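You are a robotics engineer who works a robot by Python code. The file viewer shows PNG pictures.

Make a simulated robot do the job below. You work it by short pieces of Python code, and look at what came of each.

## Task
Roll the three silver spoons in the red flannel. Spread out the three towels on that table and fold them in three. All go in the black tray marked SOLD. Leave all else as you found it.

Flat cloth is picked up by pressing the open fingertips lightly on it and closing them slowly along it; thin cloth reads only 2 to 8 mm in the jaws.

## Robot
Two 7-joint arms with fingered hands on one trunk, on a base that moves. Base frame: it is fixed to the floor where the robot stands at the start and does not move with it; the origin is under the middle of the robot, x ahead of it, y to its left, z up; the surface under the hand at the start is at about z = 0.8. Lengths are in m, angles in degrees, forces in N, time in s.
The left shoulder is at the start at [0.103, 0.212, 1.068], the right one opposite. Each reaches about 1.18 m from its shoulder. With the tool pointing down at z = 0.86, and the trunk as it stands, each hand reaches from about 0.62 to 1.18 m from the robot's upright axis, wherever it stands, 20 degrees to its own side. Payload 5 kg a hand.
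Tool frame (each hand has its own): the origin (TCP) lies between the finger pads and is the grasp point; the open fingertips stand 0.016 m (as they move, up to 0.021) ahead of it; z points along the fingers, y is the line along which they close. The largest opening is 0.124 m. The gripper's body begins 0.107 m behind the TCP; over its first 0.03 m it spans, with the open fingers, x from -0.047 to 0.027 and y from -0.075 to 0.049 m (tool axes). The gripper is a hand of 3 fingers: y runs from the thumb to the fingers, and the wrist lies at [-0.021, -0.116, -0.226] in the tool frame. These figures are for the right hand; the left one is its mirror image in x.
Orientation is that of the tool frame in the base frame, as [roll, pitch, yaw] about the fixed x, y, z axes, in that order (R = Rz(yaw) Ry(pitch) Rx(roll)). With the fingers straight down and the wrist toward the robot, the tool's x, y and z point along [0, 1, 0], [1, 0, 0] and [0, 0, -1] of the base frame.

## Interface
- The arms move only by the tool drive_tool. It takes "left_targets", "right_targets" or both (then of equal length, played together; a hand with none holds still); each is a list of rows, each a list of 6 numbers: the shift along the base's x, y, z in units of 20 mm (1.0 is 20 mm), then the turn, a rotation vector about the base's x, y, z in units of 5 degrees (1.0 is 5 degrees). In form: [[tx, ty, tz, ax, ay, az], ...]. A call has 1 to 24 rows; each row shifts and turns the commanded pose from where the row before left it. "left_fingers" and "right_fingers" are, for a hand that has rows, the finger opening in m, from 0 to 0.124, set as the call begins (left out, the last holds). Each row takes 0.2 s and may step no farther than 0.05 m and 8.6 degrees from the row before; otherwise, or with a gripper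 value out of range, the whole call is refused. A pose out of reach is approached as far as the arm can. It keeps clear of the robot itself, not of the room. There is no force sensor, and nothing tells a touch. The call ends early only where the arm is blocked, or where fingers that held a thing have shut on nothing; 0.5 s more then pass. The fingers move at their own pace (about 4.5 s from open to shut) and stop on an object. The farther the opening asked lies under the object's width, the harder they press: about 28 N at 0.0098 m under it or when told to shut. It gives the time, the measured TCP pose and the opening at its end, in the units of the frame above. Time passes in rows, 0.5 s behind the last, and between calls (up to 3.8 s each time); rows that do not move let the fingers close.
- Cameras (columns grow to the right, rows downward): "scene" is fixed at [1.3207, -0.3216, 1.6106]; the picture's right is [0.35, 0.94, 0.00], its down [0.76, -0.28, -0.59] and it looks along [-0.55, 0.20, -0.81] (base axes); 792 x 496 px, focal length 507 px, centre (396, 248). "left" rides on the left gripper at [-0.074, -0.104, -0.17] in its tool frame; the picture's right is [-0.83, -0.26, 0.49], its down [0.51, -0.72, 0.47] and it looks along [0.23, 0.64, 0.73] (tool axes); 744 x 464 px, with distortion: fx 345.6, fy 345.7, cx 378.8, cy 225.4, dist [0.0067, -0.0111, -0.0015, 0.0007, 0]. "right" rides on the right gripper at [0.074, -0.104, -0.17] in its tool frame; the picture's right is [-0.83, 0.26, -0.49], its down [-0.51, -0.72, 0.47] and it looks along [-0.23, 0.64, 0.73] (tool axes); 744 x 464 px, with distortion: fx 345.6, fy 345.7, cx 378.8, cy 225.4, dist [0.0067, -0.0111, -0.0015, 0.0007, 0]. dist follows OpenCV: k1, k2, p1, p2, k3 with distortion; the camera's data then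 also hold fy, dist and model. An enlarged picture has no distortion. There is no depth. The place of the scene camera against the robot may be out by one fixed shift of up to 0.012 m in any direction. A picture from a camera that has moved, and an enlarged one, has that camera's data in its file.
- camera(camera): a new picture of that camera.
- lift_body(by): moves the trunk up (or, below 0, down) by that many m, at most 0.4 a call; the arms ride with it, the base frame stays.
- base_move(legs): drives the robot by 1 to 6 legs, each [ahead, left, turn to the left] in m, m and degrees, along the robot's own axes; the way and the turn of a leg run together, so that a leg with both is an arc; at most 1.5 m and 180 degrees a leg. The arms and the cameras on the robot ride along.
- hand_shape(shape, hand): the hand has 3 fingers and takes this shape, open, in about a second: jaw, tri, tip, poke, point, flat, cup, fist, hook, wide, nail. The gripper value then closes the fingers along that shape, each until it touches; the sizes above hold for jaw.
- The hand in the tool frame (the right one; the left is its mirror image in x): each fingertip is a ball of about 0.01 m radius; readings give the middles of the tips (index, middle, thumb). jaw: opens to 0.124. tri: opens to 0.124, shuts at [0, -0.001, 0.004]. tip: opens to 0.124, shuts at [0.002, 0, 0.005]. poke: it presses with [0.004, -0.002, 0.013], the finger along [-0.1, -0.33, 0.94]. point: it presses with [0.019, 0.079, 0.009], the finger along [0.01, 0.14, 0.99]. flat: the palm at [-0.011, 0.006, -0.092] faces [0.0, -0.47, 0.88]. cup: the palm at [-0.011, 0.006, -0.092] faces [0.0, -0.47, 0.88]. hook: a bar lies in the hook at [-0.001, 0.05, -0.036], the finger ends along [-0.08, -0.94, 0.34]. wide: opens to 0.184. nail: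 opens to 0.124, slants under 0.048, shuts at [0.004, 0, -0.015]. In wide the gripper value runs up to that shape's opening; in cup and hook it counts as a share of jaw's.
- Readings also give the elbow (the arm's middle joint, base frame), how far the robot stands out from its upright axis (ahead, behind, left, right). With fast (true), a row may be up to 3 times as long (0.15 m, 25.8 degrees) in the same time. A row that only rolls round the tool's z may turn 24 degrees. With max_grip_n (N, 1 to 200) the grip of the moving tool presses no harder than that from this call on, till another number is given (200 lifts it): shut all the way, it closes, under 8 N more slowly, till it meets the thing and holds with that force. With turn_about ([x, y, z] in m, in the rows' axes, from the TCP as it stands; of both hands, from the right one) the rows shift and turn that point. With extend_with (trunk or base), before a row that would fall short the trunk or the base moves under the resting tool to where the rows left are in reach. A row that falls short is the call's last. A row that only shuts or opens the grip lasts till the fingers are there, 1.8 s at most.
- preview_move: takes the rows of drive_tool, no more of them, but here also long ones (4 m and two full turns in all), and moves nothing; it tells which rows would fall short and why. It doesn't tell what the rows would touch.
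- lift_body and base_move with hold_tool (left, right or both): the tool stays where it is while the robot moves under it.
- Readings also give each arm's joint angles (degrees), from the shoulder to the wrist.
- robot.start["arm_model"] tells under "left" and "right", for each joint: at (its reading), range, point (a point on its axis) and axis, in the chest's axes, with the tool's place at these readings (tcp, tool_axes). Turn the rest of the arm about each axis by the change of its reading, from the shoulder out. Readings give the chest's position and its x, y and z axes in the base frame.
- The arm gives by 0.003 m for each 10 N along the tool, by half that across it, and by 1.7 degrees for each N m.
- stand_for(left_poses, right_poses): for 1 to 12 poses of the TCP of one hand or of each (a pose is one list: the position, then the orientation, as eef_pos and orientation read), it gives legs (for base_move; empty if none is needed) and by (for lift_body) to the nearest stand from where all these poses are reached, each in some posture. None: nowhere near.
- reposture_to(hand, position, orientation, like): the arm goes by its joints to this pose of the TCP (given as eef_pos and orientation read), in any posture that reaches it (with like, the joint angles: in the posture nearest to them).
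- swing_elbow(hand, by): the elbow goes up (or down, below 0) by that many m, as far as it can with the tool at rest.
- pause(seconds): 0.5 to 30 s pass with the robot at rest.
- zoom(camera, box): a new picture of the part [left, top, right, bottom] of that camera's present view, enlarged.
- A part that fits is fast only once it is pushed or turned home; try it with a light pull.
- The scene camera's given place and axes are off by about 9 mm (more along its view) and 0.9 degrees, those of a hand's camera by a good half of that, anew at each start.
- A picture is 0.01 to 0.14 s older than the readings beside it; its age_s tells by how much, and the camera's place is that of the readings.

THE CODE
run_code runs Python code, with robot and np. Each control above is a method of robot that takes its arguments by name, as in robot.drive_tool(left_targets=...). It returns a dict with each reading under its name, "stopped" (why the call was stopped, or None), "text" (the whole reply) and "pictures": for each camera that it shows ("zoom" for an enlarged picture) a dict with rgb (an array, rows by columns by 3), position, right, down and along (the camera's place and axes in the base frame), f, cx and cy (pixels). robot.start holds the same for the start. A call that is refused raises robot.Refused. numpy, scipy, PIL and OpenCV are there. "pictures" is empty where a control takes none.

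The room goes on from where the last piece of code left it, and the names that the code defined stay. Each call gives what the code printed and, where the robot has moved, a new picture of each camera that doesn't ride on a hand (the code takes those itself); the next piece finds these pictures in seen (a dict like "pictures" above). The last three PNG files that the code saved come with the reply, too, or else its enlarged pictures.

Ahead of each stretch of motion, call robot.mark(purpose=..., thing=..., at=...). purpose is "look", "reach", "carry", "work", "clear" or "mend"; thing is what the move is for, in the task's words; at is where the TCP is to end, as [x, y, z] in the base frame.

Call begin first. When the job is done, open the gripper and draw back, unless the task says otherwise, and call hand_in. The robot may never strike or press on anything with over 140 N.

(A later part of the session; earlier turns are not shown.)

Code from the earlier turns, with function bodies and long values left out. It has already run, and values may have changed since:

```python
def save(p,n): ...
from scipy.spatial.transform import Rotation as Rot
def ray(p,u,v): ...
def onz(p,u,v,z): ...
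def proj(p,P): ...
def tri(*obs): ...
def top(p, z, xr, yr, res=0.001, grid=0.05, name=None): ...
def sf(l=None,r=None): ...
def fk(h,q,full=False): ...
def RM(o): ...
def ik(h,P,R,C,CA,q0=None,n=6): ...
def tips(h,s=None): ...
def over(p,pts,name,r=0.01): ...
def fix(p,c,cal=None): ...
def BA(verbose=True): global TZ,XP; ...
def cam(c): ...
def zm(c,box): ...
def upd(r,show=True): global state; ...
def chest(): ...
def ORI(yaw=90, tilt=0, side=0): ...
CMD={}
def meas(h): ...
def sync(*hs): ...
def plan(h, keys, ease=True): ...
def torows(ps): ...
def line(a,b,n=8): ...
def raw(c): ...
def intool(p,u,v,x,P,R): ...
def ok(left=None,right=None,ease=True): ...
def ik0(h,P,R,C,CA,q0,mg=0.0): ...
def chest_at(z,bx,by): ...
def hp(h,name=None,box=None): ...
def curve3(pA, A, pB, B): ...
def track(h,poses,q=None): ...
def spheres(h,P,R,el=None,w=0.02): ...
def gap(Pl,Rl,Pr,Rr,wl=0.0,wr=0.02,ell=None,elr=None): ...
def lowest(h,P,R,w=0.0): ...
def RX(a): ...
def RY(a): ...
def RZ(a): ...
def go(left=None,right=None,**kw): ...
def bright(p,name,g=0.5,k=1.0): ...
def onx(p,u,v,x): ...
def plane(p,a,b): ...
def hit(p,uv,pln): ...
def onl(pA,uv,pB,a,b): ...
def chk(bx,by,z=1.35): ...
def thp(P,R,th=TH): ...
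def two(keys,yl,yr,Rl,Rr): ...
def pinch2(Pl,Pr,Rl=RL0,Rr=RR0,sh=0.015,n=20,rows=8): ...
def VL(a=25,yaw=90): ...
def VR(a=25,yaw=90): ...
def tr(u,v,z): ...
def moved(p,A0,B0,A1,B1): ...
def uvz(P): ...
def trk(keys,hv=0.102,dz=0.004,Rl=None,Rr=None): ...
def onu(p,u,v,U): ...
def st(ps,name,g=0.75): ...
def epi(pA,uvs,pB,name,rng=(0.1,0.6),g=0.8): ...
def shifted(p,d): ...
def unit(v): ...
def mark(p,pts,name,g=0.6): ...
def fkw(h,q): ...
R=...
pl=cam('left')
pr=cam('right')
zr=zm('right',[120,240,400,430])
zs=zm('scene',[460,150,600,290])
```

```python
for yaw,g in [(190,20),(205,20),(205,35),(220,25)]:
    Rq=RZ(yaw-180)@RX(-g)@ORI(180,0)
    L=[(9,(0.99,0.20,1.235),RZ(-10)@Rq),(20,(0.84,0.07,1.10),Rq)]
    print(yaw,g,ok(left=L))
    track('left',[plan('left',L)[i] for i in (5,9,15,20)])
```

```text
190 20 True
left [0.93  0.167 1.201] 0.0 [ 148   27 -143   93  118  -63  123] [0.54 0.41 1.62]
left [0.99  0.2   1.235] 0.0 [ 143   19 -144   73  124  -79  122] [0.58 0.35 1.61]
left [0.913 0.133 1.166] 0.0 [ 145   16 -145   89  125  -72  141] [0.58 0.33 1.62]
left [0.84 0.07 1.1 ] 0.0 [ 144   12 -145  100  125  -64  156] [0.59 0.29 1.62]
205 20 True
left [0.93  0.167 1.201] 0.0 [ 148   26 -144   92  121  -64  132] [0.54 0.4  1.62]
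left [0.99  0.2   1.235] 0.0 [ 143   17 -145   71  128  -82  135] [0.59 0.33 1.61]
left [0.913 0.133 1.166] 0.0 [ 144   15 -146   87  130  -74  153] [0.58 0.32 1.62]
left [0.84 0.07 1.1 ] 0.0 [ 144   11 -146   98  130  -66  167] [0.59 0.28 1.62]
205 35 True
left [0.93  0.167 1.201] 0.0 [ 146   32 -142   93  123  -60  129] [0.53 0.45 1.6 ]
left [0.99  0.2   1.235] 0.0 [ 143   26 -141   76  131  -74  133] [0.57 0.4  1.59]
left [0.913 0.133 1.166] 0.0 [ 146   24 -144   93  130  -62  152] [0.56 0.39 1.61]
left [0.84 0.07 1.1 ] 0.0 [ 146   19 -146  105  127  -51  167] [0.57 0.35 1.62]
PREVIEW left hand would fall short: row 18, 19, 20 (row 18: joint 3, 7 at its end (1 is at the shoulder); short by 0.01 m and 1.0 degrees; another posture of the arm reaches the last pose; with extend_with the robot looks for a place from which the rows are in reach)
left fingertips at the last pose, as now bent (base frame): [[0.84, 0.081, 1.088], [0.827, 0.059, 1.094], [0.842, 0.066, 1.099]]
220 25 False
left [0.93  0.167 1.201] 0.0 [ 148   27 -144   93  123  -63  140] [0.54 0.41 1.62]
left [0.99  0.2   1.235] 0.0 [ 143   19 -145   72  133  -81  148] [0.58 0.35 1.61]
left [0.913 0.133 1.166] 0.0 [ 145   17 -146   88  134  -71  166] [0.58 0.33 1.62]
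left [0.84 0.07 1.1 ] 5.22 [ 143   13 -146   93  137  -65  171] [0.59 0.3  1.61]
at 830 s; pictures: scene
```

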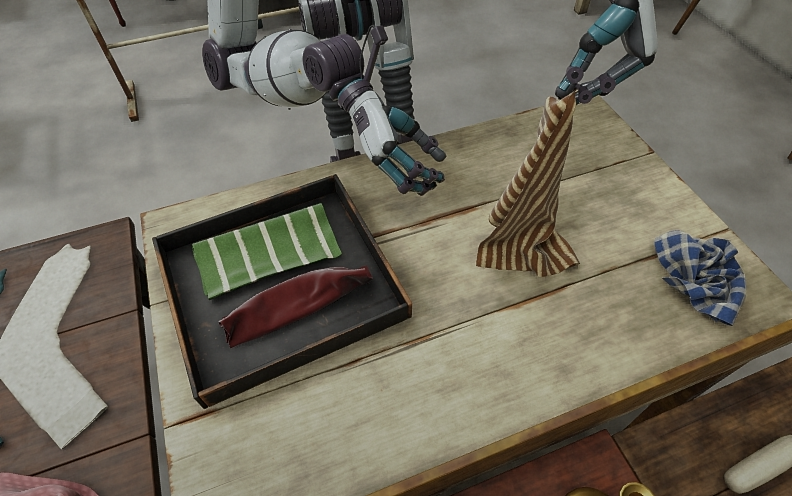

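```python
Rq=RZ(23)@RX(-15)@ORI(180,0)
L=[(5,(0.90,0.15,1.225),RZ(0)@RX(-28)@ORI(175,0)),(11,(0.99,0.20,1.255),Rq)]
robot.mark(purpose='work',thing='brown towel',at=[0.99,0.20,1.255])
if ok(left=L): r=go(left=L)
```

```text
t 832.7 stopped None
  left [0.9897, 0.1992, 1.2549] [-165.0, -0.1, -156.9] w 0.0 q [136, 20, -130, 67, 116, -98, 146] el [0.61, 0.35, 1.56]
  right [0.7484, -0.0497, 0.9722] [179.6, -57.9, 60.1] w 0.0381 q [8, 16, -16, 132, 7, -56, 77] el [0.18, -0.33, 0.88]
   err left [-0.3 -0.8 -0.1] [-0.   0.1  0.1] tips [[0.9928, 0.212, 1.2446], [0.9764, 0.1926, 1.2516], [0.9927, 0.1956, 1.2524]]
at 833 s; pictures: scene
```

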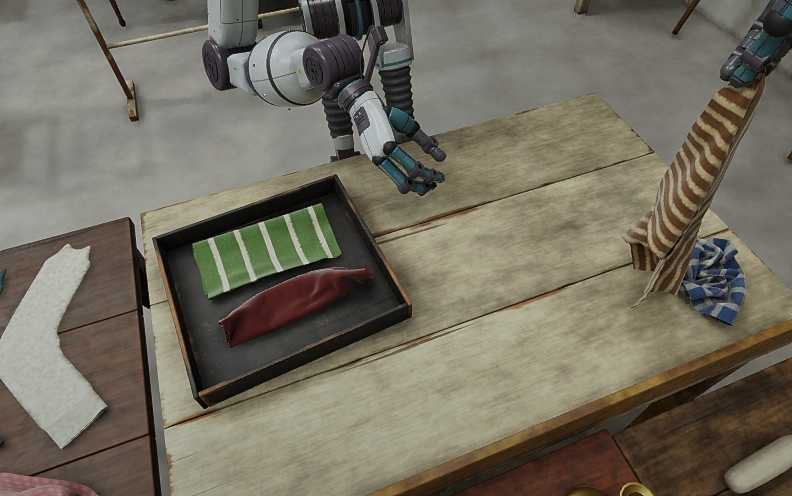

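```python
zs=zm('scene',[520,70,792,350]); pr=cam('right'); zr=zm('right',[0,0,380,330]); bright(zs,'a.png',0.8); bright(zr,'c.png',0.7)
```

```text
at 834 s; pictures: a.png, c.png
```

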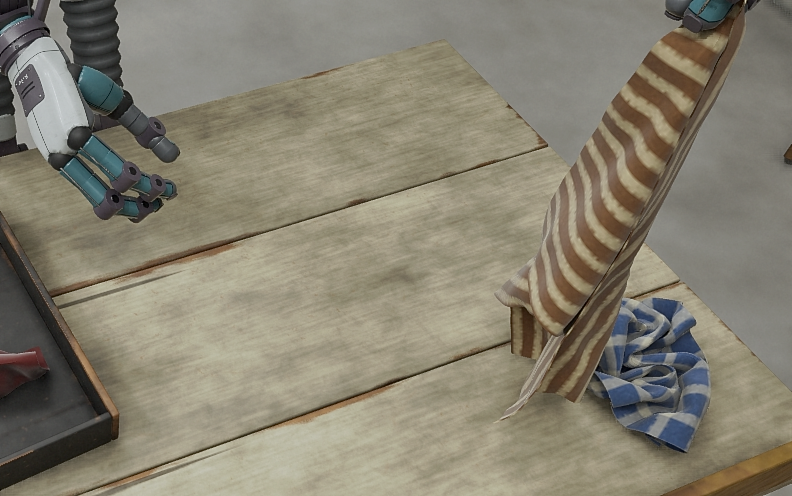

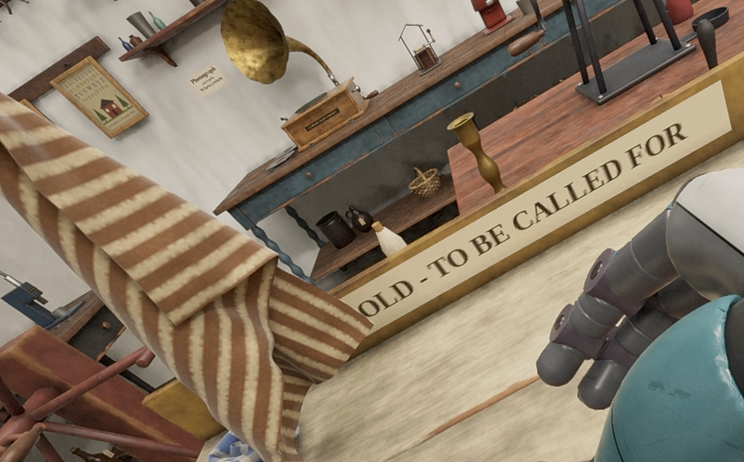

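```python
print(tri((zr,176,325),(zs,496,295)), tri((zr,277,255),(zs,555,335)), tri((zr,373,327),(zs,500,420)))
z1=zm('right',[10,130,230,280]); z2=zm('scene',[610,180,700,290]); bright(z1,'a.png',0.8); epi(zr,[(176,325),(277,255),(120,267),(215,297)],z2,'b.png',rng=(0.3,0.7))
```

```text
(array([0.975 , 0.1864, 1.0021]), [0.0371, 0.0371]) (array([1.0549, 0.1587, 1.0097]), [0.0009, 0.0009]) (array([1.0646, 0.1478, 0.8914]), [0.0022, 0.0022])
at 836 s; pictures: a.png, b.png
```

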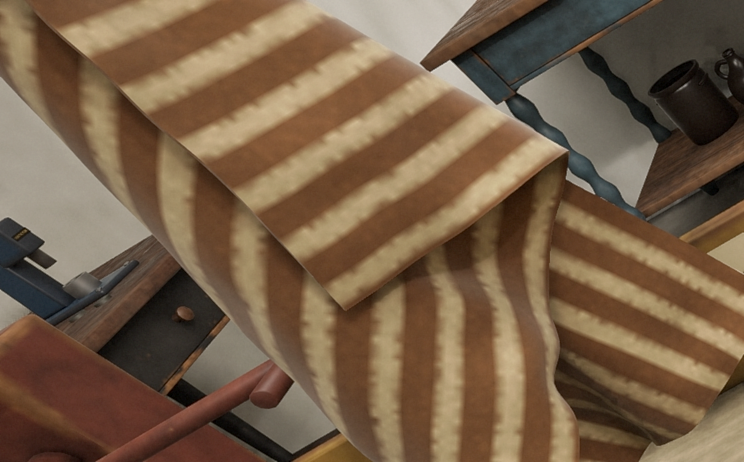

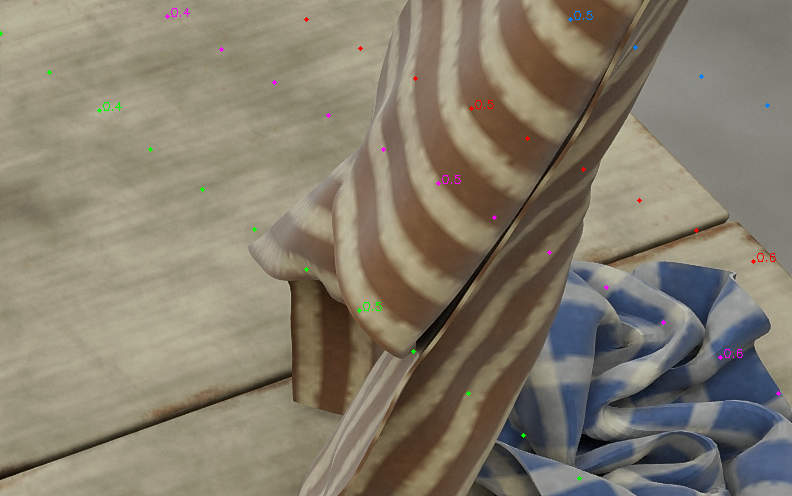

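```python
Rq=RZ(23)@RX(-20)@ORI(180,0)
L=[(4,(0.975,0.195,1.17),Rq),(13,(0.82,0.125,1.095),Rq)]
robot.mark(purpose='work',thing='brown towel',at=[0.82,0.125,1.095])
if ok(left=L): r=go(left=L)
```

```text
t 839.9 stopped None
  left [0.8194, 0.1236, 1.0939] [-160.1, -0.2, -157.1] w 0.0 q [138, 25, -136, 104, 115, -74, 172] el [0.59, 0.39, 1.57]
  right [0.7481, -0.0489, 0.972] [179.6, -57.9, 60.1] w 0.0381 q [8, 16, -16, 132, 7, -56, 77] el [0.18, -0.33, 0.88]
   err left [-0.6 -1.4 -1.1] [ 0.   0.2 -0.1] tips [[0.8229, 0.1356, 1.0827], [0.8062, 0.1168, 1.0908], [0.8224, 0.1198, 1.0918]]
at 840 s; pictures: scene
```

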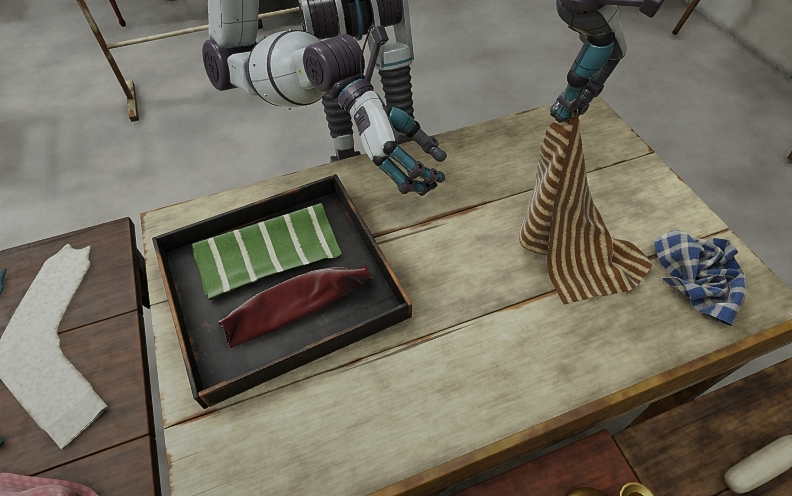

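```python
zs=zm('scene',[460,90,740,350]); pr=cam('right'); zr=zm('right',[0,150,420,464]); bright(zs,'a.png',0.8); bright(zr,'c.png',0.7)
```

```text
at 841 s; pictures: a.png, c.png
```

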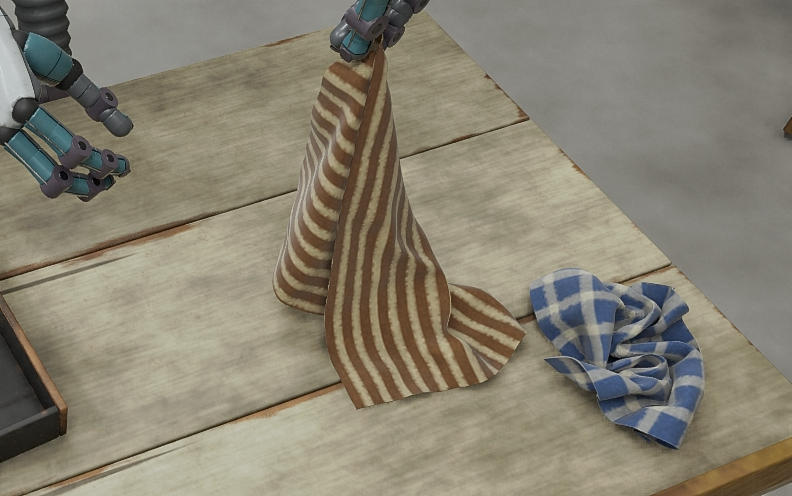

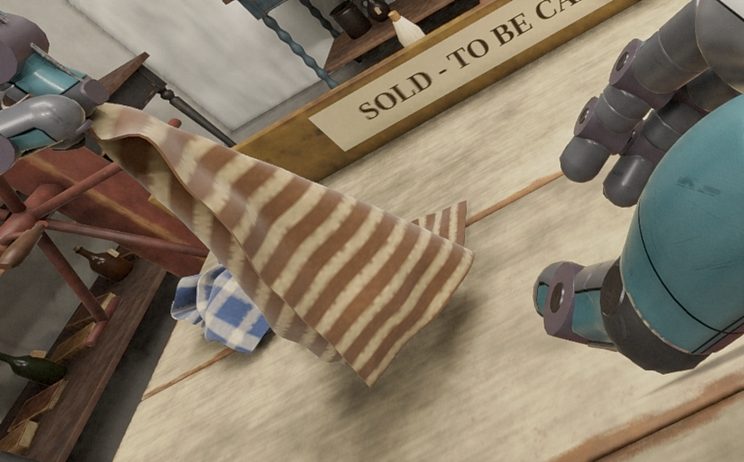

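```python
pl=cam('left'); zl=zm('left',[300,200,560,420]); zs=zm('scene',[480,130,620,270])
T=[(370,387),(473,255),(258,275)]
epi(zr,T,zl,'a.png',rng=(0.2,0.5)); epi(zr,T,zs,'b.png',rng=(0.2,0.5))
PL=meas('left')[0]
for u,v in T:
    o,d=ray(zr,u,v); print((u,v),[(t,np.round(o+d*t,3).tolist(),round(float(np.linalg.norm(o+d*t-PL)),3)) for t in (0.26,0.30,0.34,0.38)])
```

```text
(370, 387) [(0.26, [0.732, 0.067, 0.955], 0.173), (0.3, [0.751, 0.091, 0.929], 0.181), (0.34, [0.77, 0.115, 0.903], 0.197), (0.38, [0.788, 0.139, 0.877], 0.22)]
(473, 255) [(0.26, [0.777, 0.015, 0.953], 0.183), (0.3, [0.802, 0.031, 0.926], 0.192), (0.34, [0.828, 0.047, 0.9], 0.209), (0.38, [0.853, 0.063, 0.873], 0.231)]
(258, 275) [(0.26, [0.768, 0.085, 1.01], 0.106), (0.3, [0.791, 0.112, 0.993], 0.106), (0.34, [0.815, 0.139, 0.975], 0.12), (0.38, [0.839, 0.166, 0.957], 0.144)]
at 842 s; pictures: a.png, b.png
```

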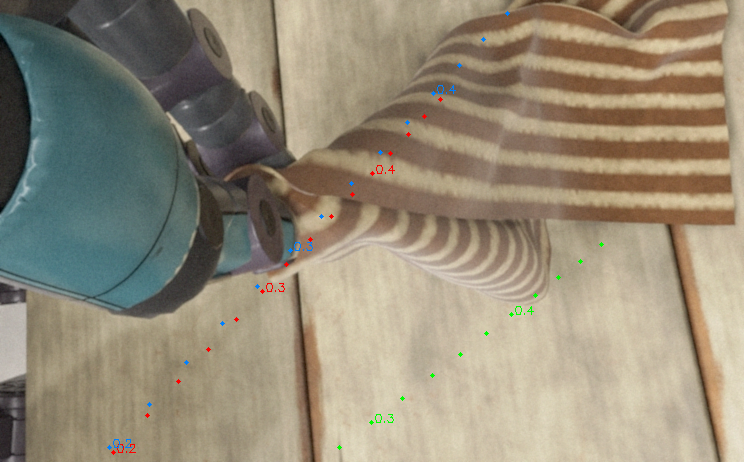

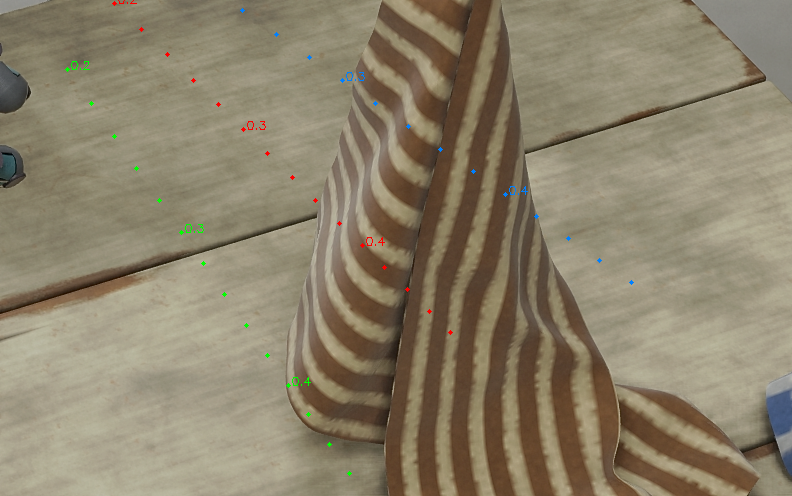

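```python
def RRa(az,pitch): return RZ(az)@RY(pitch-90)@ORI(0,0)
for Pd in [np.array((0.812,0.143,0.876)),np.array((0.83,0.02,0.876))]:
  for az,pt in [(0,45),(-15,45),(-30,45),(-15,30),(0,30)]:
    Rq=RRa(az,pt); C,CA=chest(); out=[]
    for q0 in ([8,16,-16,132,7,-56,77],[15,-3,-51,111,110,89,-41],[60,10,-80,100,60,80,-30],[20,0,-40,110,-60,-80,140]):
        e,q=ik0('right',Pd,Rq,C,CA,q0,mg=3); out.append((round(e,1),q.round().astype(int).tolist()))
    print(Pd,az,pt,out, gap(*meas('left'),Pd,Rq,0,0.03))
```

```text
[0.812 0.143 0.876] 0 45 [(np.float64(0.0), [27, -19, -41, 87, -63, -99, 133]), (np.float64(0.0), [26, -19, -41, 87, 117, 99, -47]), (np.float64(0.0), [28, -18, -42, 87, 119, 101, -46]), (np.float64(0.0), [26, -19, -40, 87, -64, -99, 133])] 0.077
[0.812 0.143 0.876] -15 45 [(np.float64(1.2), [34, -20, -43, 78, -60, -112, 146]), (np.float64(1.2), [34, -20, -43, 78, 120, 112, -34]), (np.float64(1.2), [34, -20, -43, 78, 120, 112, -34]), (np.float64(1.2), [34, -20, -43, 78, -60, -112, 146])] 0.078
[0.812 0.143 0.876] -30 45 [(np.float64(9.4), [34, -20, -36, 73, -60, -112, 156]), (np.float64(9.4), [34, -20, -36, 73, 120, 112, -24]), (np.float64(9.4), [34, -20, -36, 73, 120, 112, -24]), (np.float64(9.4), [34, -20, -36, 73, -60, -112, 156])] 0.078
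[0.812 0.143 0.876] -15 30 [(np.float64(0.0), [31, -20, -46, 75, -69, -107, 157]), (np.float64(0.0), [31, -20, -45, 75, 110, 107, -23]), (np.float64(0.0), [31, -20, -45, 75, 110, 107, -23]), (np.float64(0.0), [31, -20, -45, 75, -70, -107, 157])] 0.113
[0.812 0.143 0.876] 0 30 [(np.float64(0.0), [25, -15, -46, 86, -69, -93, 147]), (np.float64(0.0), [25, -15, -45, 86, 110, 93, -33]), (np.float64(0.0), [26, -14, -48, 86, 113, 95, -32]), (np.float64(0.0), [23, -17, -43, 86, -72, -91, 146])] 0.112
[0.83  0.02  0.876] 0 45 [(np.float64(0.0), [22, -13, -31, 99, -62, -92, 124]), (np.float64(0.0), [25, -10, -35, 98, 123, 96, -54]), (np.float64(0.0), [27, -6, -39, 98, 127, 100, -51]), (np.float64(0.0), [23, -11, -33, 99, -59, -94, 125])] 0.021
[0.83  0.02  0.876] -15 45 [(np.float64(0.0), [28, -15, -33, 90, -64, -105, 136]), (np.float64(0.0), [28, -16, -32, 90, 115, 104, -45]), (np.float64(0.0), [28, -15, -33, 90, 117, 106, -44]), (np.float64(0.0), [27, -17, -32, 90, -65, -104, 135])] 0.003
[0.83  0.02  0.876] -30 45 [(np.float64(1.4), [32, -20, -28, 81, -68, -112, 145]), (np.float64(1.4), [32, -20, -28, 81, 112, 112, -35]), (np.float64(1.4), [32, -20, -28, 81, 112, 112, -35]), (np.float64(1.4), [32, -20, -28, 81, -68, -112, 145])] -0.002
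[0.83  0.02  0.876] -15 30 [(np.float64(0.0), [25, -13, -37, 88, -72, -99, 149]), (np.float64(0.0), [26, -12, -37, 88, 109, 99, -31]), (np.float64(0.0), [27, -11, -39, 88, 111, 101, -30]), (np.float64(0.0), [25, -14, -35, 88, -73, -97, 148])] 0.05
[0.83  0.02  0.876] 0 30 [(np.float64(0.0), [19, -9, -35, 98, -68, -83, 140]), (np.float64(0.0), [23, -5, -40, 97, 116, 89, -38]), (np.float64(0.0), [26, -2, -44, 97, 120, 93, -36]), (np.float64(0.0), [22, -6, -39, 98, -65, -88, 142])] 0.068
at 842 s; pictures: none, as the robot has not moved
```

```python
Pd=np.array((0.812,0.143,0.876))
for az,pt in [(0,28),(-10,28),(-18,22),(-25,15)]:
    Rq=RRa(az,pt)
    R=[(7,(0.725,0.06,0.94),RRa((60+az)/2,30)),(14,Pd-0.075*Rq[:,2],Rq),(18,Pd,Rq)]
    print(az,pt,ok(right=R)); track('right',[plan('right',R)[i] for i in (7,14,18)])
```

```text
0 28 True
right [0.725 0.06  0.94 ] 0.0 [ -1 -10 -32 124 -54 -57 107] [ 0.11 -0.11  0.89]
right [0.746 0.143 0.911] 0.0 [ 10 -22 -41  96 -85 -84 142] [ 0.19 -0.01  0.91]
right [0.812 0.143 0.876] 0.0 [ 18 -22 -37  86 -81 -82 147] [ 0.25 -0.01  0.91]
-10 28 True
right [0.725 0.06  0.94 ] 0.0 [  2  -9 -35 122 -60 -64 114] [ 0.12 -0.12  0.88]
right [0.747 0.154 0.911] 0.0 [  19  -22  -45   87  -83 -100  149] [ 0.26 -0.01  0.91]
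right [0.812 0.143 0.876] 0.0 [ 25 -22 -40  78 -79 -96 154] [ 0.3  -0.01  0.92]
-18 22 True
right [0.725 0.06  0.94 ] 0.0 [  3  -8 -38 120 -63 -69 119] [ 0.14 -0.12  0.88]
right [0.746 0.164 0.904] 0.0 [  25  -22  -49   77  -81 -110  161] [ 0.3  -0.    0.92]
right [0.812 0.143 0.876] 0.0 [  30  -22  -44   69  -77 -106  165] [ 0.34 -0.01  0.93]
PREVIEW right hand would fall short: row 14 (row 14: joint 2, 6 at its end (1 is at the shoulder); short by 0.009 m and 2.0 degrees; another posture of the arm reaches the last pose; with extend_with the robot looks for a place from which the rows are in reach)
right fingertips at the last pose, as now bent (base frame): [[0.805, 0.116, 0.884], [0.798, 0.119, 0.861], [0.825, 0.169, 0.877]]
-25 15 False
right [0.725 0.06  0.94 ] 0.0 [  5  -8 -39 119 -66 -73 122] [ 0.15 -0.12  0.88]
right [0.746 0.174 0.895] 2.69 [  27  -22  -49   70  -84 -114  171] [ 0.32 -0.    0.93]
right [0.812 0.143 0.876] 2.34 [  33  -22  -45   65  -80 -112  171] [ 0.36 -0.01  0.94]
at 842 s; pictures: scene
```

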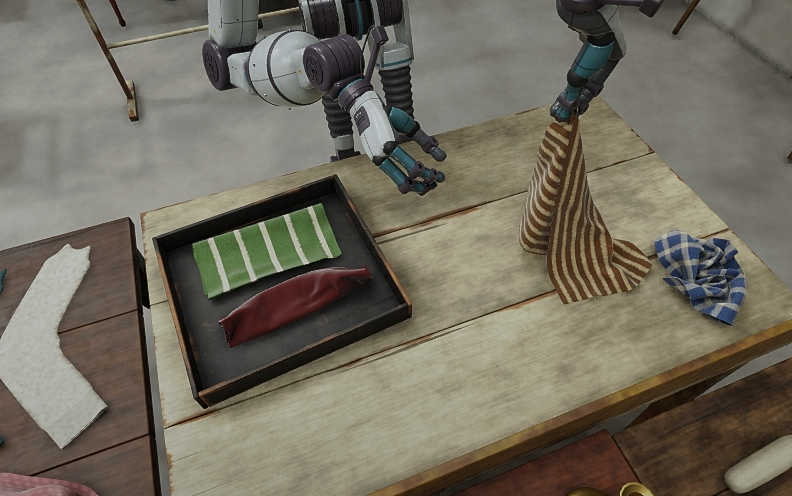

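```python
Rl=RZ(21)@RX(-18)@ORI(180,0)
L=[(10,(0.835,0.01,1.10),Rl)]
R=[(5,(0.71,-0.02,0.95),RRa(32,30)),(10,(0.705,0.03,0.935),RRa(5,28))]
print(gap(L[0][1],Rl,R[1][1],R[1][2],0,0.03))
robot.mark(purpose='reach',thing='brown towel corner',at=[0.705,0.03,0.935])
if ok(left=L,right=R): r=go(left=L,right=R,rf=0.032)
```

```text
0.159
t 845.6 stopped None
  left [0.8346, 0.0099, 1.0987] [-161.7, 0.0, -158.7] w 0.0 q [137, 11, -134, 95, 122, -75, 173] el [0.62, 0.28, 1.58]
  right [0.704, 0.0308, 0.9359] [179.5, -61.7, 5.4] w 0.0304 q [12, -1, -48, 117, -69, -93, 136] el [0.21, -0.18, 0.87]
   err left [-0.4 -0.1 -1.3] [-0.3 -0.1  0.3] tips [[0.8383, 0.0221, 1.0878], [0.8212, 0.0035, 1.0955], [0.8375, 0.006, 1.0964]]
   err right [-1.   0.8  0.9] [-0.3  0.3 -0. ] tips [[0.7144, 0.0069, 0.9404], [0.7032, 0.0048, 0.9204], [0.7054, 0.058, 0.9347]]
at 846 s; pictures: scene
```

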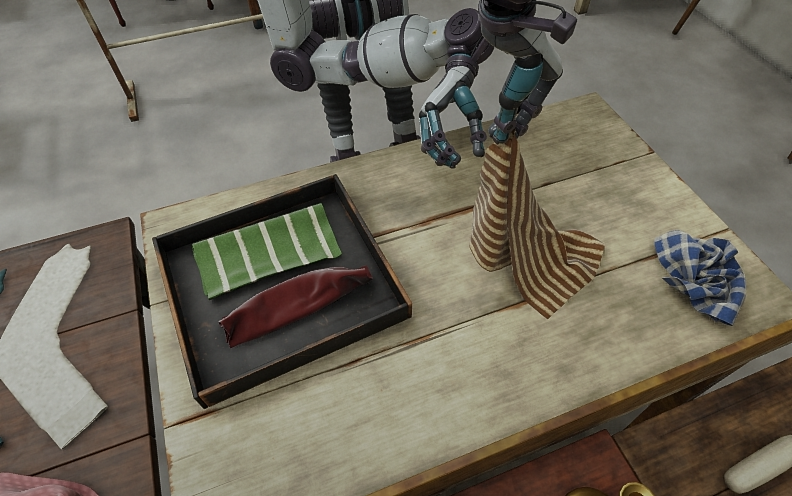

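```python
zr_a=zr; zs=zm('scene',[420,110,700,370]); pr=cam('right'); pl=cam('left'); bright(zs,'a.png',0.8); bright(pr,'b.png',0.7); bright(pl,'c.png',0.8)
```

```text
at 846 s; pictures: a.png, b.png, c.png
```

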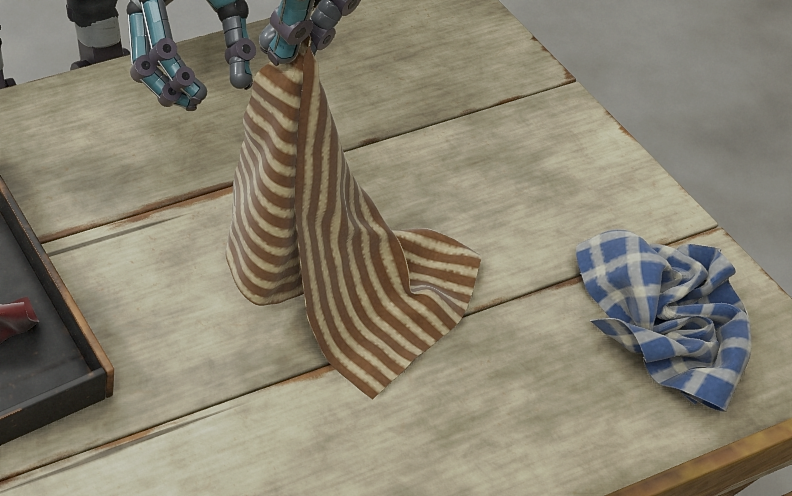

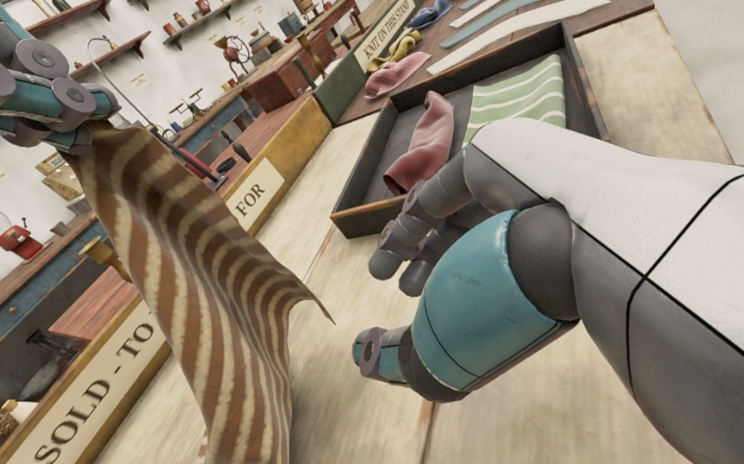

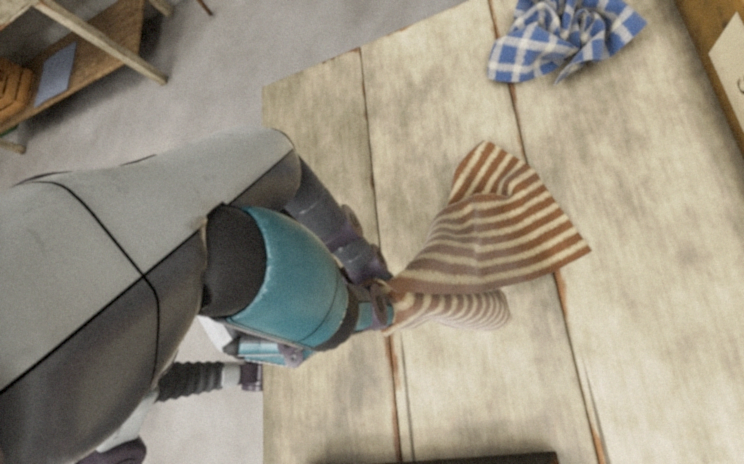

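```python
zr=zm('right',[170,190,400,380]); bright(zr,'a.png',0.7)
zs=zm('scene',[440,160,560,290]); zl=zm('left',[340,260,540,380])
T=[(335,324),(290,305),(260,245)]
epi(pr,T,zs,'b.png',rng=(0.2,0.5)); epi(pr,T,zl,'c.png',rng=(0.2,0.5))
PL=meas('left')[0]; print(pr['position'])
for u,v in T:
    o,d=ray(pr,u,v); print((u,v),[(t,np.round(o+d*t,3).tolist(),round(float(np.linalg.norm(o+d*t-PL)),3)) for t in (0.26,0.30,0.32,0.34,0.38)])
```

```text
[0.58245854 0.11689264 1.08177882]
(335, 324) [(0.26, [0.761, 0.034, 0.912], 0.203), (0.3, [0.788, 0.021, 0.885], 0.219), (0.32, [0.802, 0.014, 0.872], 0.229), (0.34, [0.815, 0.008, 0.859], 0.24), (0.38, [0.843, -0.005, 0.833], 0.266)]
(290, 305) [(0.26, [0.783, 0.035, 0.938], 0.171), (0.3, [0.814, 0.023, 0.916], 0.184), (0.32, [0.83, 0.017, 0.905], 0.194), (0.34, [0.845, 0.01, 0.894], 0.205), (0.38, [0.876, -0.002, 0.872], 0.231)]
(260, 245) [(0.26, [0.796, 0.011, 0.977], 0.127), (0.3, [0.829, -0.005, 0.961], 0.138), (0.32, [0.845, -0.013, 0.953], 0.148), (0.34, [0.862, -0.021, 0.945], 0.159), (0.38, [0.894, -0.037, 0.929], 0.186)]
at 846 s; pictures: a.png, b.png, c.png
```

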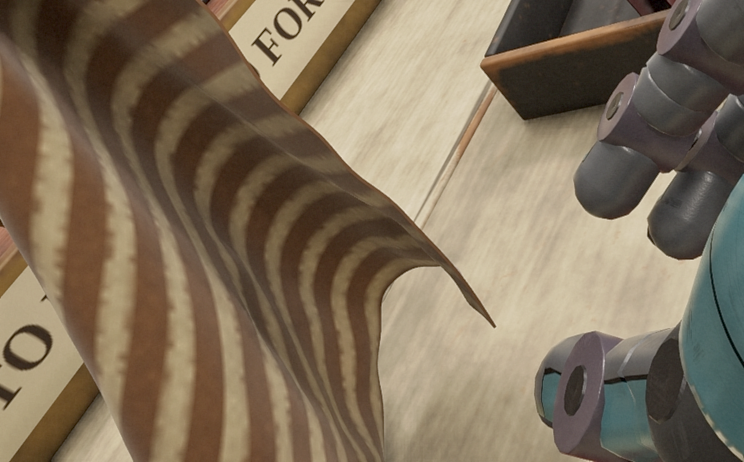

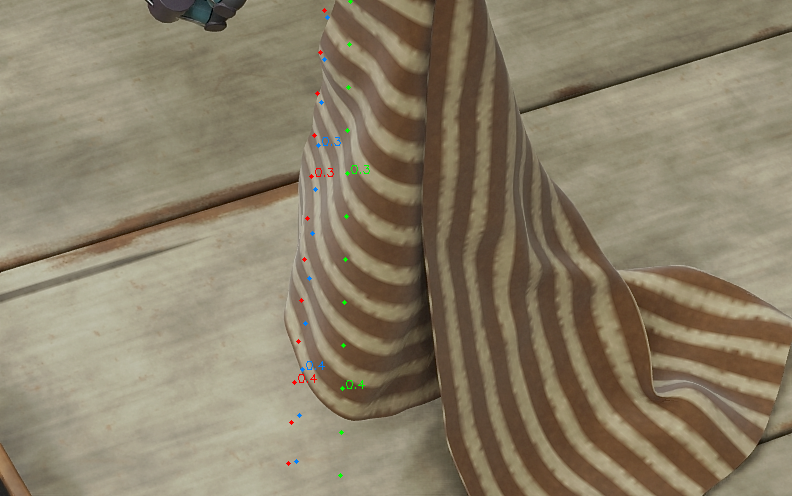

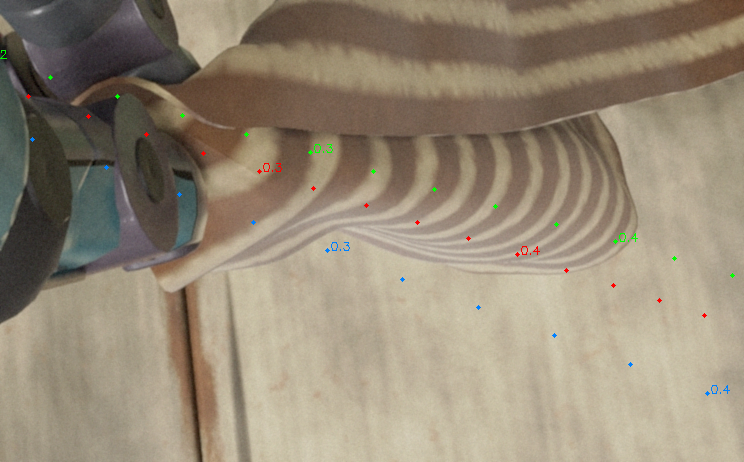

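```python
zr_a=zr; Rq=RRa(-13,26); Pd=np.array((0.825,0.004,0.881))
R=[(7,Pd-0.068*Rq[:,2],Rq)]
print(ok(right=R+[(11,Pd,Rq)])); track('right',[(R[0][1],Rq),(Pd,Rq)]); print(gap(*meas('left'),Pd,Rq,0,0.03))
if ok(right=R): r=go(right=R)
pr=cam('right'); zr=zm('right',[170,190,440,420]); bright(zr,'a.png',0.7)
```

```text
True
right [0.765 0.018 0.911] 0.0 [  19   -9  -42   99  -76 -101  147] [ 0.27 -0.11  0.88]
right [0.825 0.004 0.881] 0.0 [ 24  -9 -38  91 -72 -97 151] [ 0.3  -0.11  0.89]
0.112
t 848.3 stopped None
  left [0.8349, 0.0094, 1.0988] [-162.0, -0.4, -158.8] w 0.0 q [137, 11, -134, 95, 122, -76, 172] el [0.62, 0.28, 1.58]
  right [0.7646, 0.0178, 0.9121] [179.5, -63.9, -12.8] w 0.0304 q [25, -4, -49, 100, -68, -109, 150] el [0.31, -0.15, 0.88]
   err right [-0.8  0.1  1.3] [-0.2  0.1 -0.2] tips [[0.7668, -0.0081, 0.9169], [0.7563, -0.0068, 0.8965], [0.7745, 0.0432, 0.911]]
at 848 s; pictures: scene, a.png
```

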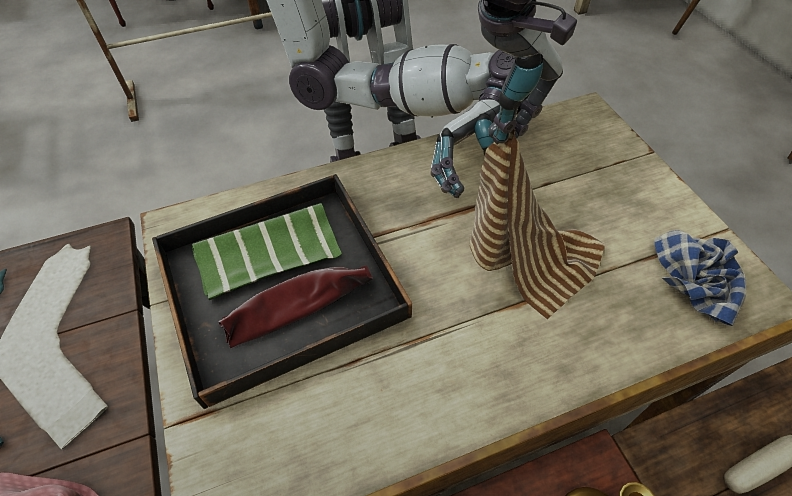

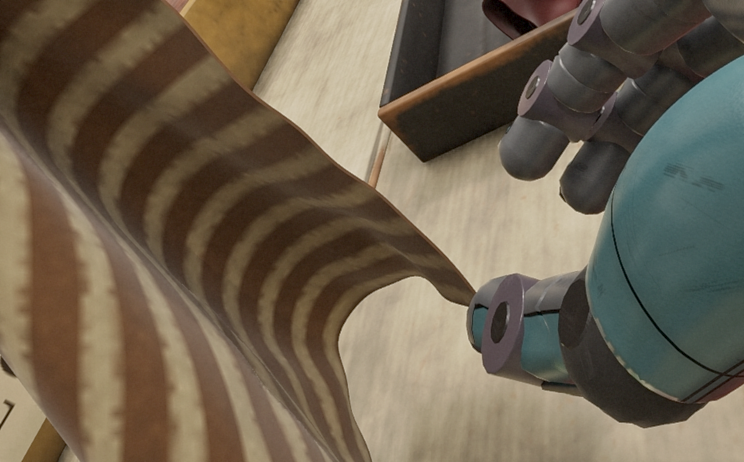

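```python
z2=zm('right',[290,280,370,340]); bright(z2,'a.png',0.6)
print(tri((zr_a,495,326),(zr,497,314)), tri((zr_a,468,302),(zr,442,296)), tri((zr_a,438,265),(zr,418,276)), tri((zr_a,385,290),(zr,340,335)))
print(onl(zr_a,(495,326),zr,(420,232),(474,290)), onl(zr_a,(455,268),zr,(420,232),(474,290)), onl(zr_a,(415,225),zr,(380,195),(420,232)))
epi(zr_a,[(495,326),(468,302),(438,265)],z2,'b.png',rng=(0.26,0.42),g=0.6)
```

```text
(array([0.8055, 0.0125, 0.8681]), [0.0003, 0.0003]) (array([ 8.322e-01, -5.000e-04,  8.650e-01]), [0.0031, 0.0031]) (array([ 0.8362, -0.0043,  0.8805]), [0.0003, 0.0003]) (array([ 0.9088, -0.0118,  0.8455]), [0.0008, 0.0008])
[0.8057 0.0126 0.8676] [0.8118 0.0036 0.8925] [0.8112 0.0024 0.9179]
at 849 s; pictures: a.png, b.png
```

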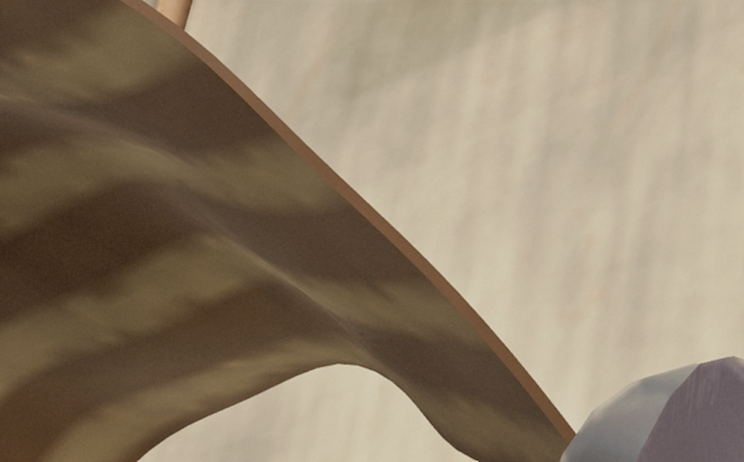

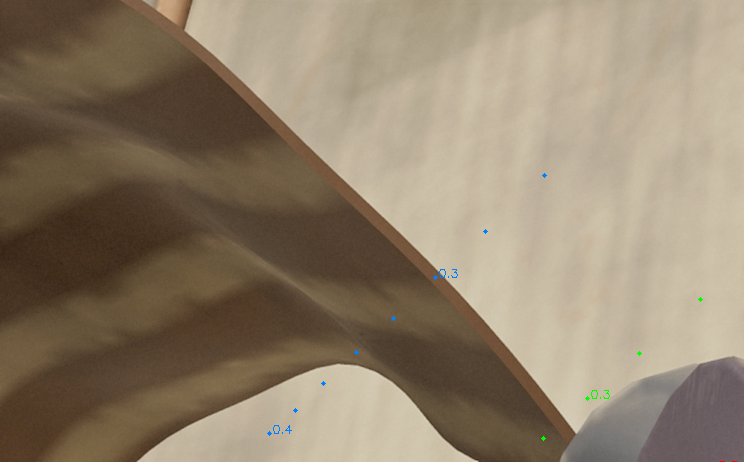

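```python
Pg=np.array((0.827,0.0,0.890))
robot.mark(purpose='reach',thing='brown towel corner',at=Pg.tolist())
R=[(3,(0.796,0.010,0.901),Rq),(6,Pg,Rq)]
if ok(right=R): r=go(right=R)
zr=zm('right',[250,220,480,420]); bright(zr,'a.png',0.6)
```

```text
t 850.8 stopped None
  left [0.8348, 0.0095, 1.099] [-162.0, -0.4, -158.8] w 0.0 q [137, 11, -134, 94, 122, -76, 172] el [0.62, 0.28, 1.58]
  right [0.8265, 0.0011, 0.8912] [179.6, -63.8, -12.8] w 0.0304 q [31, -2, -48, 92, -61, -107, 154] el [0.36, -0.17, 0.89]
   err right [-0.5  1.1  1.2] [-0.1  0.2 -0.2] tips [[0.8288, -0.0248, 0.896], [0.8182, -0.0235, 0.8756], [0.8363, 0.0265, 0.8902]]
at 851 s; pictures: scene, a.png
```

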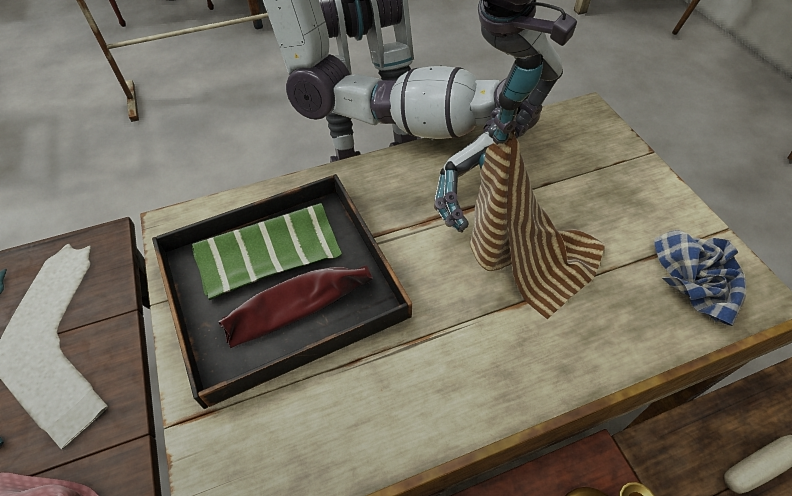

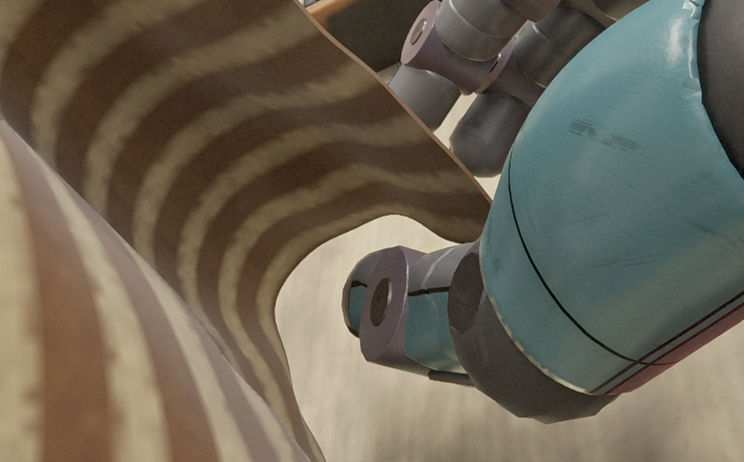

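```python
P,R_=meas('right')
mark(zr,{'T':P+R_@[0,0,0.004],'D':np.array([0.8057,0.0126,0.8676]),'k':np.array([0.8362,-0.0043,0.8805]),'e':np.array([0.8118,0.0036,0.8925]),'e2':np.array([0.8112,0.0024,0.9179])},'a.png')
print(tri((zr_a,438,265),(zr,400,215)),tri((zr_a,468,302),(zr,440,236)))
```

```text
(array([ 0.8408, -0.0066,  0.8772]), [0.0, 0.0]) (array([ 0.8328, -0.0018,  0.8644]), [0.0036, 0.0036])
at 851 s; pictures: a.png
```

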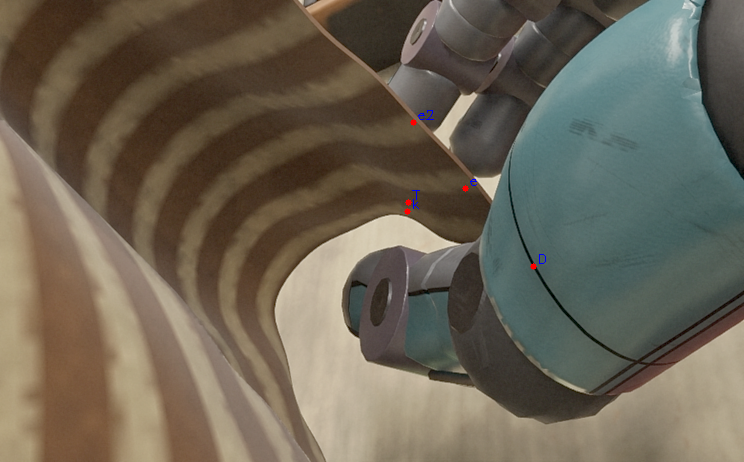

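```python
r=go(right=[(1,Pg+[0,-0.002,0.003],Rq),(3,None,None)],rf=0.0,max_grip_n=20)
zr=zm('right',[250,220,480,420]); bright(zr,'a.png',0.6); zs=zm('scene',[420,160,560,290]); bright(zs,'b.png',0.8)
```

```text
t 851.9 stopped None
  left [0.8349, 0.0095, 1.099] [-162.0, -0.4, -158.8] w 0.0 q [137, 11, -134, 94, 122, -76, 172] el [0.62, 0.28, 1.58]
  right [0.8254, -0.001, 0.8942] [179.6, -63.8, -12.8] w 0.0053 q [31, -2, -48, 93, -61, -107, 153] el [0.36, -0.17, 0.89]
   err right [-1.6  1.   1.2] [-0.1  0.2 -0.2] tips [[0.8319, -0.0141, 0.8981], [0.8196, -0.0139, 0.8779], [0.8326, 0.0117, 0.892]]
at 852 s; pictures: scene, a.png, b.png
```

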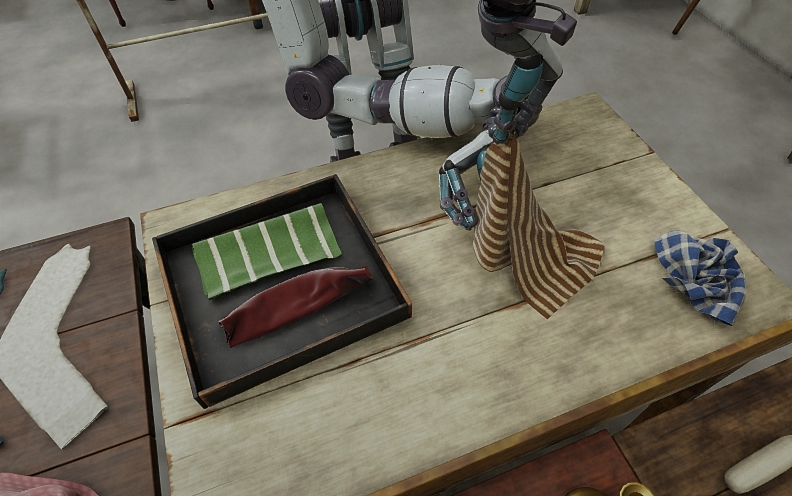

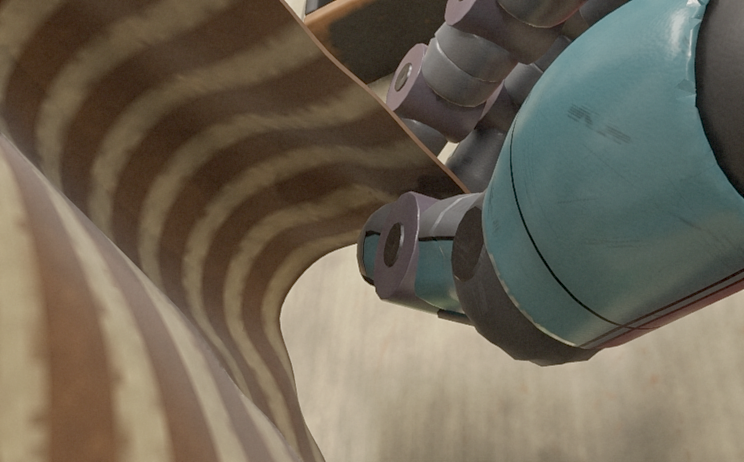

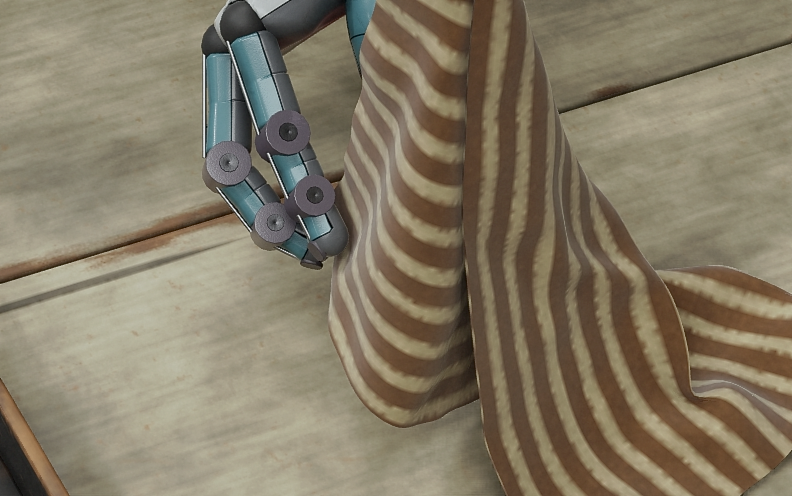

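```python
RLb=RX(-45)@ORI(180,0); RRb=RY(-15)@ORI(98,0)
Rm=lambda A,B,s: Rot.from_rotvec(s*Rot.from_matrix(B@A.T).as_rotvec()).as_matrix()@A
Rl0=CMD['left'][1]; Rr0=CMD['right'][1]
L=[(1,None,None),(6,(0.87,0.07,1.12),Rm(Rl0,RLb,0.4)),(12,(0.93,0.17,1.17),Rm(Rl0,RLb,0.8)),(21,(0.99,0.25,1.25),RLb)]
R=[(1,None,None),(6,(0.84,-0.035,0.965),Rm(Rr0,RRb,0.28)),(12,(0.90,-0.005,1.10),Rm(Rr0,RRb,0.68)),(21,(0.99,0.048,1.25),RRb)]
pl_,pr_=plan('left',L),plan('right',R)
print([round(float(np.linalg.norm(a[0]-b[0])),3) for a,b in zip(pl_,pr_)]); print([float(gap(a[0],a[1],b[0],b[1],0,0)) for a,b in zip(pl_,pr_)])
print(ok(left=L,right=R))
lay=[(0.975,1.20),(0.90,1.135),(0.735,0.975),(0.625,0.865),(0.595,0.84)]
track('left',[pl_[i] for i in (6,12,21)]+[(np.array((x,0.25,z)),RLb) for x,z in lay]); track('right',[pr_[i] for i in (6,12,21)]+[(np.array((x,0.048,z)),RRb) for x,z in lay])
print(lowest('left',np.array((0.595,0.25,0.84)),RLb,0.0),lowest('left',np.array((0.595,0.25,0.84)),RLb,0.03))
```

```text
[0.208, 0.208, 0.205, 0.199, 0.193, 0.191, 0.19, 0.188, 0.187, 0.187, 0.187, 0.189, 0.191, 0.192, 0.194, 0.195, 0.196, 0.197, 0.198, 0.2, 0.201, 0.202]
[0.101, 0.101, 0.096, 0.088, 0.084, 0.089, 0.098, 0.107, 0.117, 0.127, 0.139, 0.146, 0.152, 0.155, 0.155, 0.156, 0.155, 0.154, 0.153, 0.152, 0.152, 0.152]
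True
left [0.87 0.07 1.12] 0.0 [ 137   23 -133   96  118  -70  158] [0.59 0.38 1.57]
left [0.93 0.17 1.17] 0.0 [ 136   36 -130   88  120  -71  133] [0.56 0.47 1.54]
left [0.99 0.25 1.25] 0.0 [ 135   38 -126   71  125  -80  114] [0.56 0.48 1.53]
left [0.975 0.25  1.2  ] 0.0 [ 133   40 -127   77  123  -75  116] [0.55 0.5  1.51]
left [0.9   0.25  1.135] 0.0 [ 135   47 -131   93  117  -68  123] [0.51 0.55 1.5 ]
left [0.735 0.25  0.975] 0.0 [ 130   59 -139  117   95  -54  140] [0.45 0.61 1.44]
left [0.625 0.25  0.865] 0.0 [ 120   64 -144  126   73  -47  154] [0.43 0.63 1.38]
left [0.595 0.25  0.84 ] 0.0 [ 116   65 -145  128   67  -45  158] [0.43 0.64 1.36]
right [ 0.84  -0.035  0.965] 0.0 [ 35  13 -51 111 -49 -99 121] [ 0.38 -0.29  0.91]
right [ 0.9   -0.005  1.1  ] 0.0 [ 56  21 -50 118 -11 -95  77] [ 0.52 -0.35  1.02]
right [0.99  0.048 1.25 ] 0.0 [ 80  13 -44  96  23 -94  39] [ 0.64 -0.29  1.17]
right [0.975 0.048 1.2  ] 0.0 [ 76  15 -46 100  20 -92  41] [ 0.62 -0.31  1.14]
right [0.9   0.048 1.135] 0.0 [ 68  18 -49 112  16 -95  46] [ 0.58 -0.33  1.09]
right [0.735 0.048 0.975] 0.0 [ 49  25 -60 129  -1 -94  57] [ 0.47 -0.38  0.99]
right [0.625 0.048 0.865] 0.0 [ 37  29 -71 131 -17 -90  65] [ 0.38 -0.41  0.95]
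right [0.595 0.048 0.84 ] 0.0 [ 34  30 -74 131 -22 -89  67] [ 0.35 -0.42  0.94]
0.818 0.807
at 853 s; pictures: scene
```

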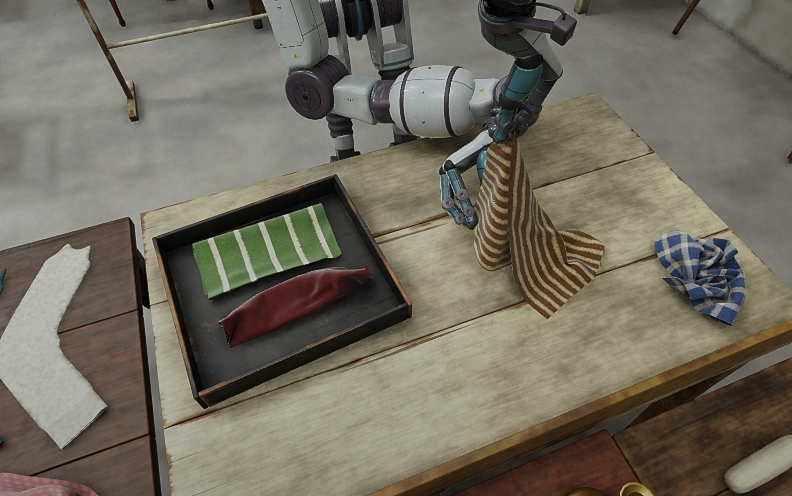

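```python
RRb=RY(-22)@ORI(98,0)
R=[(1,None,None),(6,(0.84,-0.035,0.965),Rm(Rr0,RRb,0.28)),(12,(0.90,-0.005,1.10),Rm(Rr0,RRb,0.68)),(21,(0.99,0.048,1.25),RRb)]
robot.mark(purpose='work',thing='brown towel',at=[0.99,0.25,1.25])
if ok(left=L,right=R): r=go(left=L,right=R)
```

```text
t 857.9 stopped None
  left [0.9897, 0.2492, 1.2492] [-135.1, -0.3, 179.8] w 0.0 q [131, 39, -119, 71, 120, -83, 116] el [0.56, 0.49, 1.5]
  right [0.9881, 0.0494, 1.2517] [158.2, 3.2, 97.4] w 0.0 q [79, 15, -47, 101, 18, -90, 42] el [0.63, -0.31, 1.17]
   err left [-0.3 -0.8 -0.8] [ 0.1  0.3 -0.2] tips [[0.9975, 0.2532, 1.235], [0.9749, 0.2469, 1.2469], [0.9905, 0.2445, 1.2497]]
   err right [-1.9  1.4  1.7] [-0.2 -0.  -0. ] tips [[0.9957, 0.0544, 1.2495], [0.996, 0.0343, 1.2503], [0.9806, 0.0462, 1.2443]]
at 858 s; pictures: scene
```

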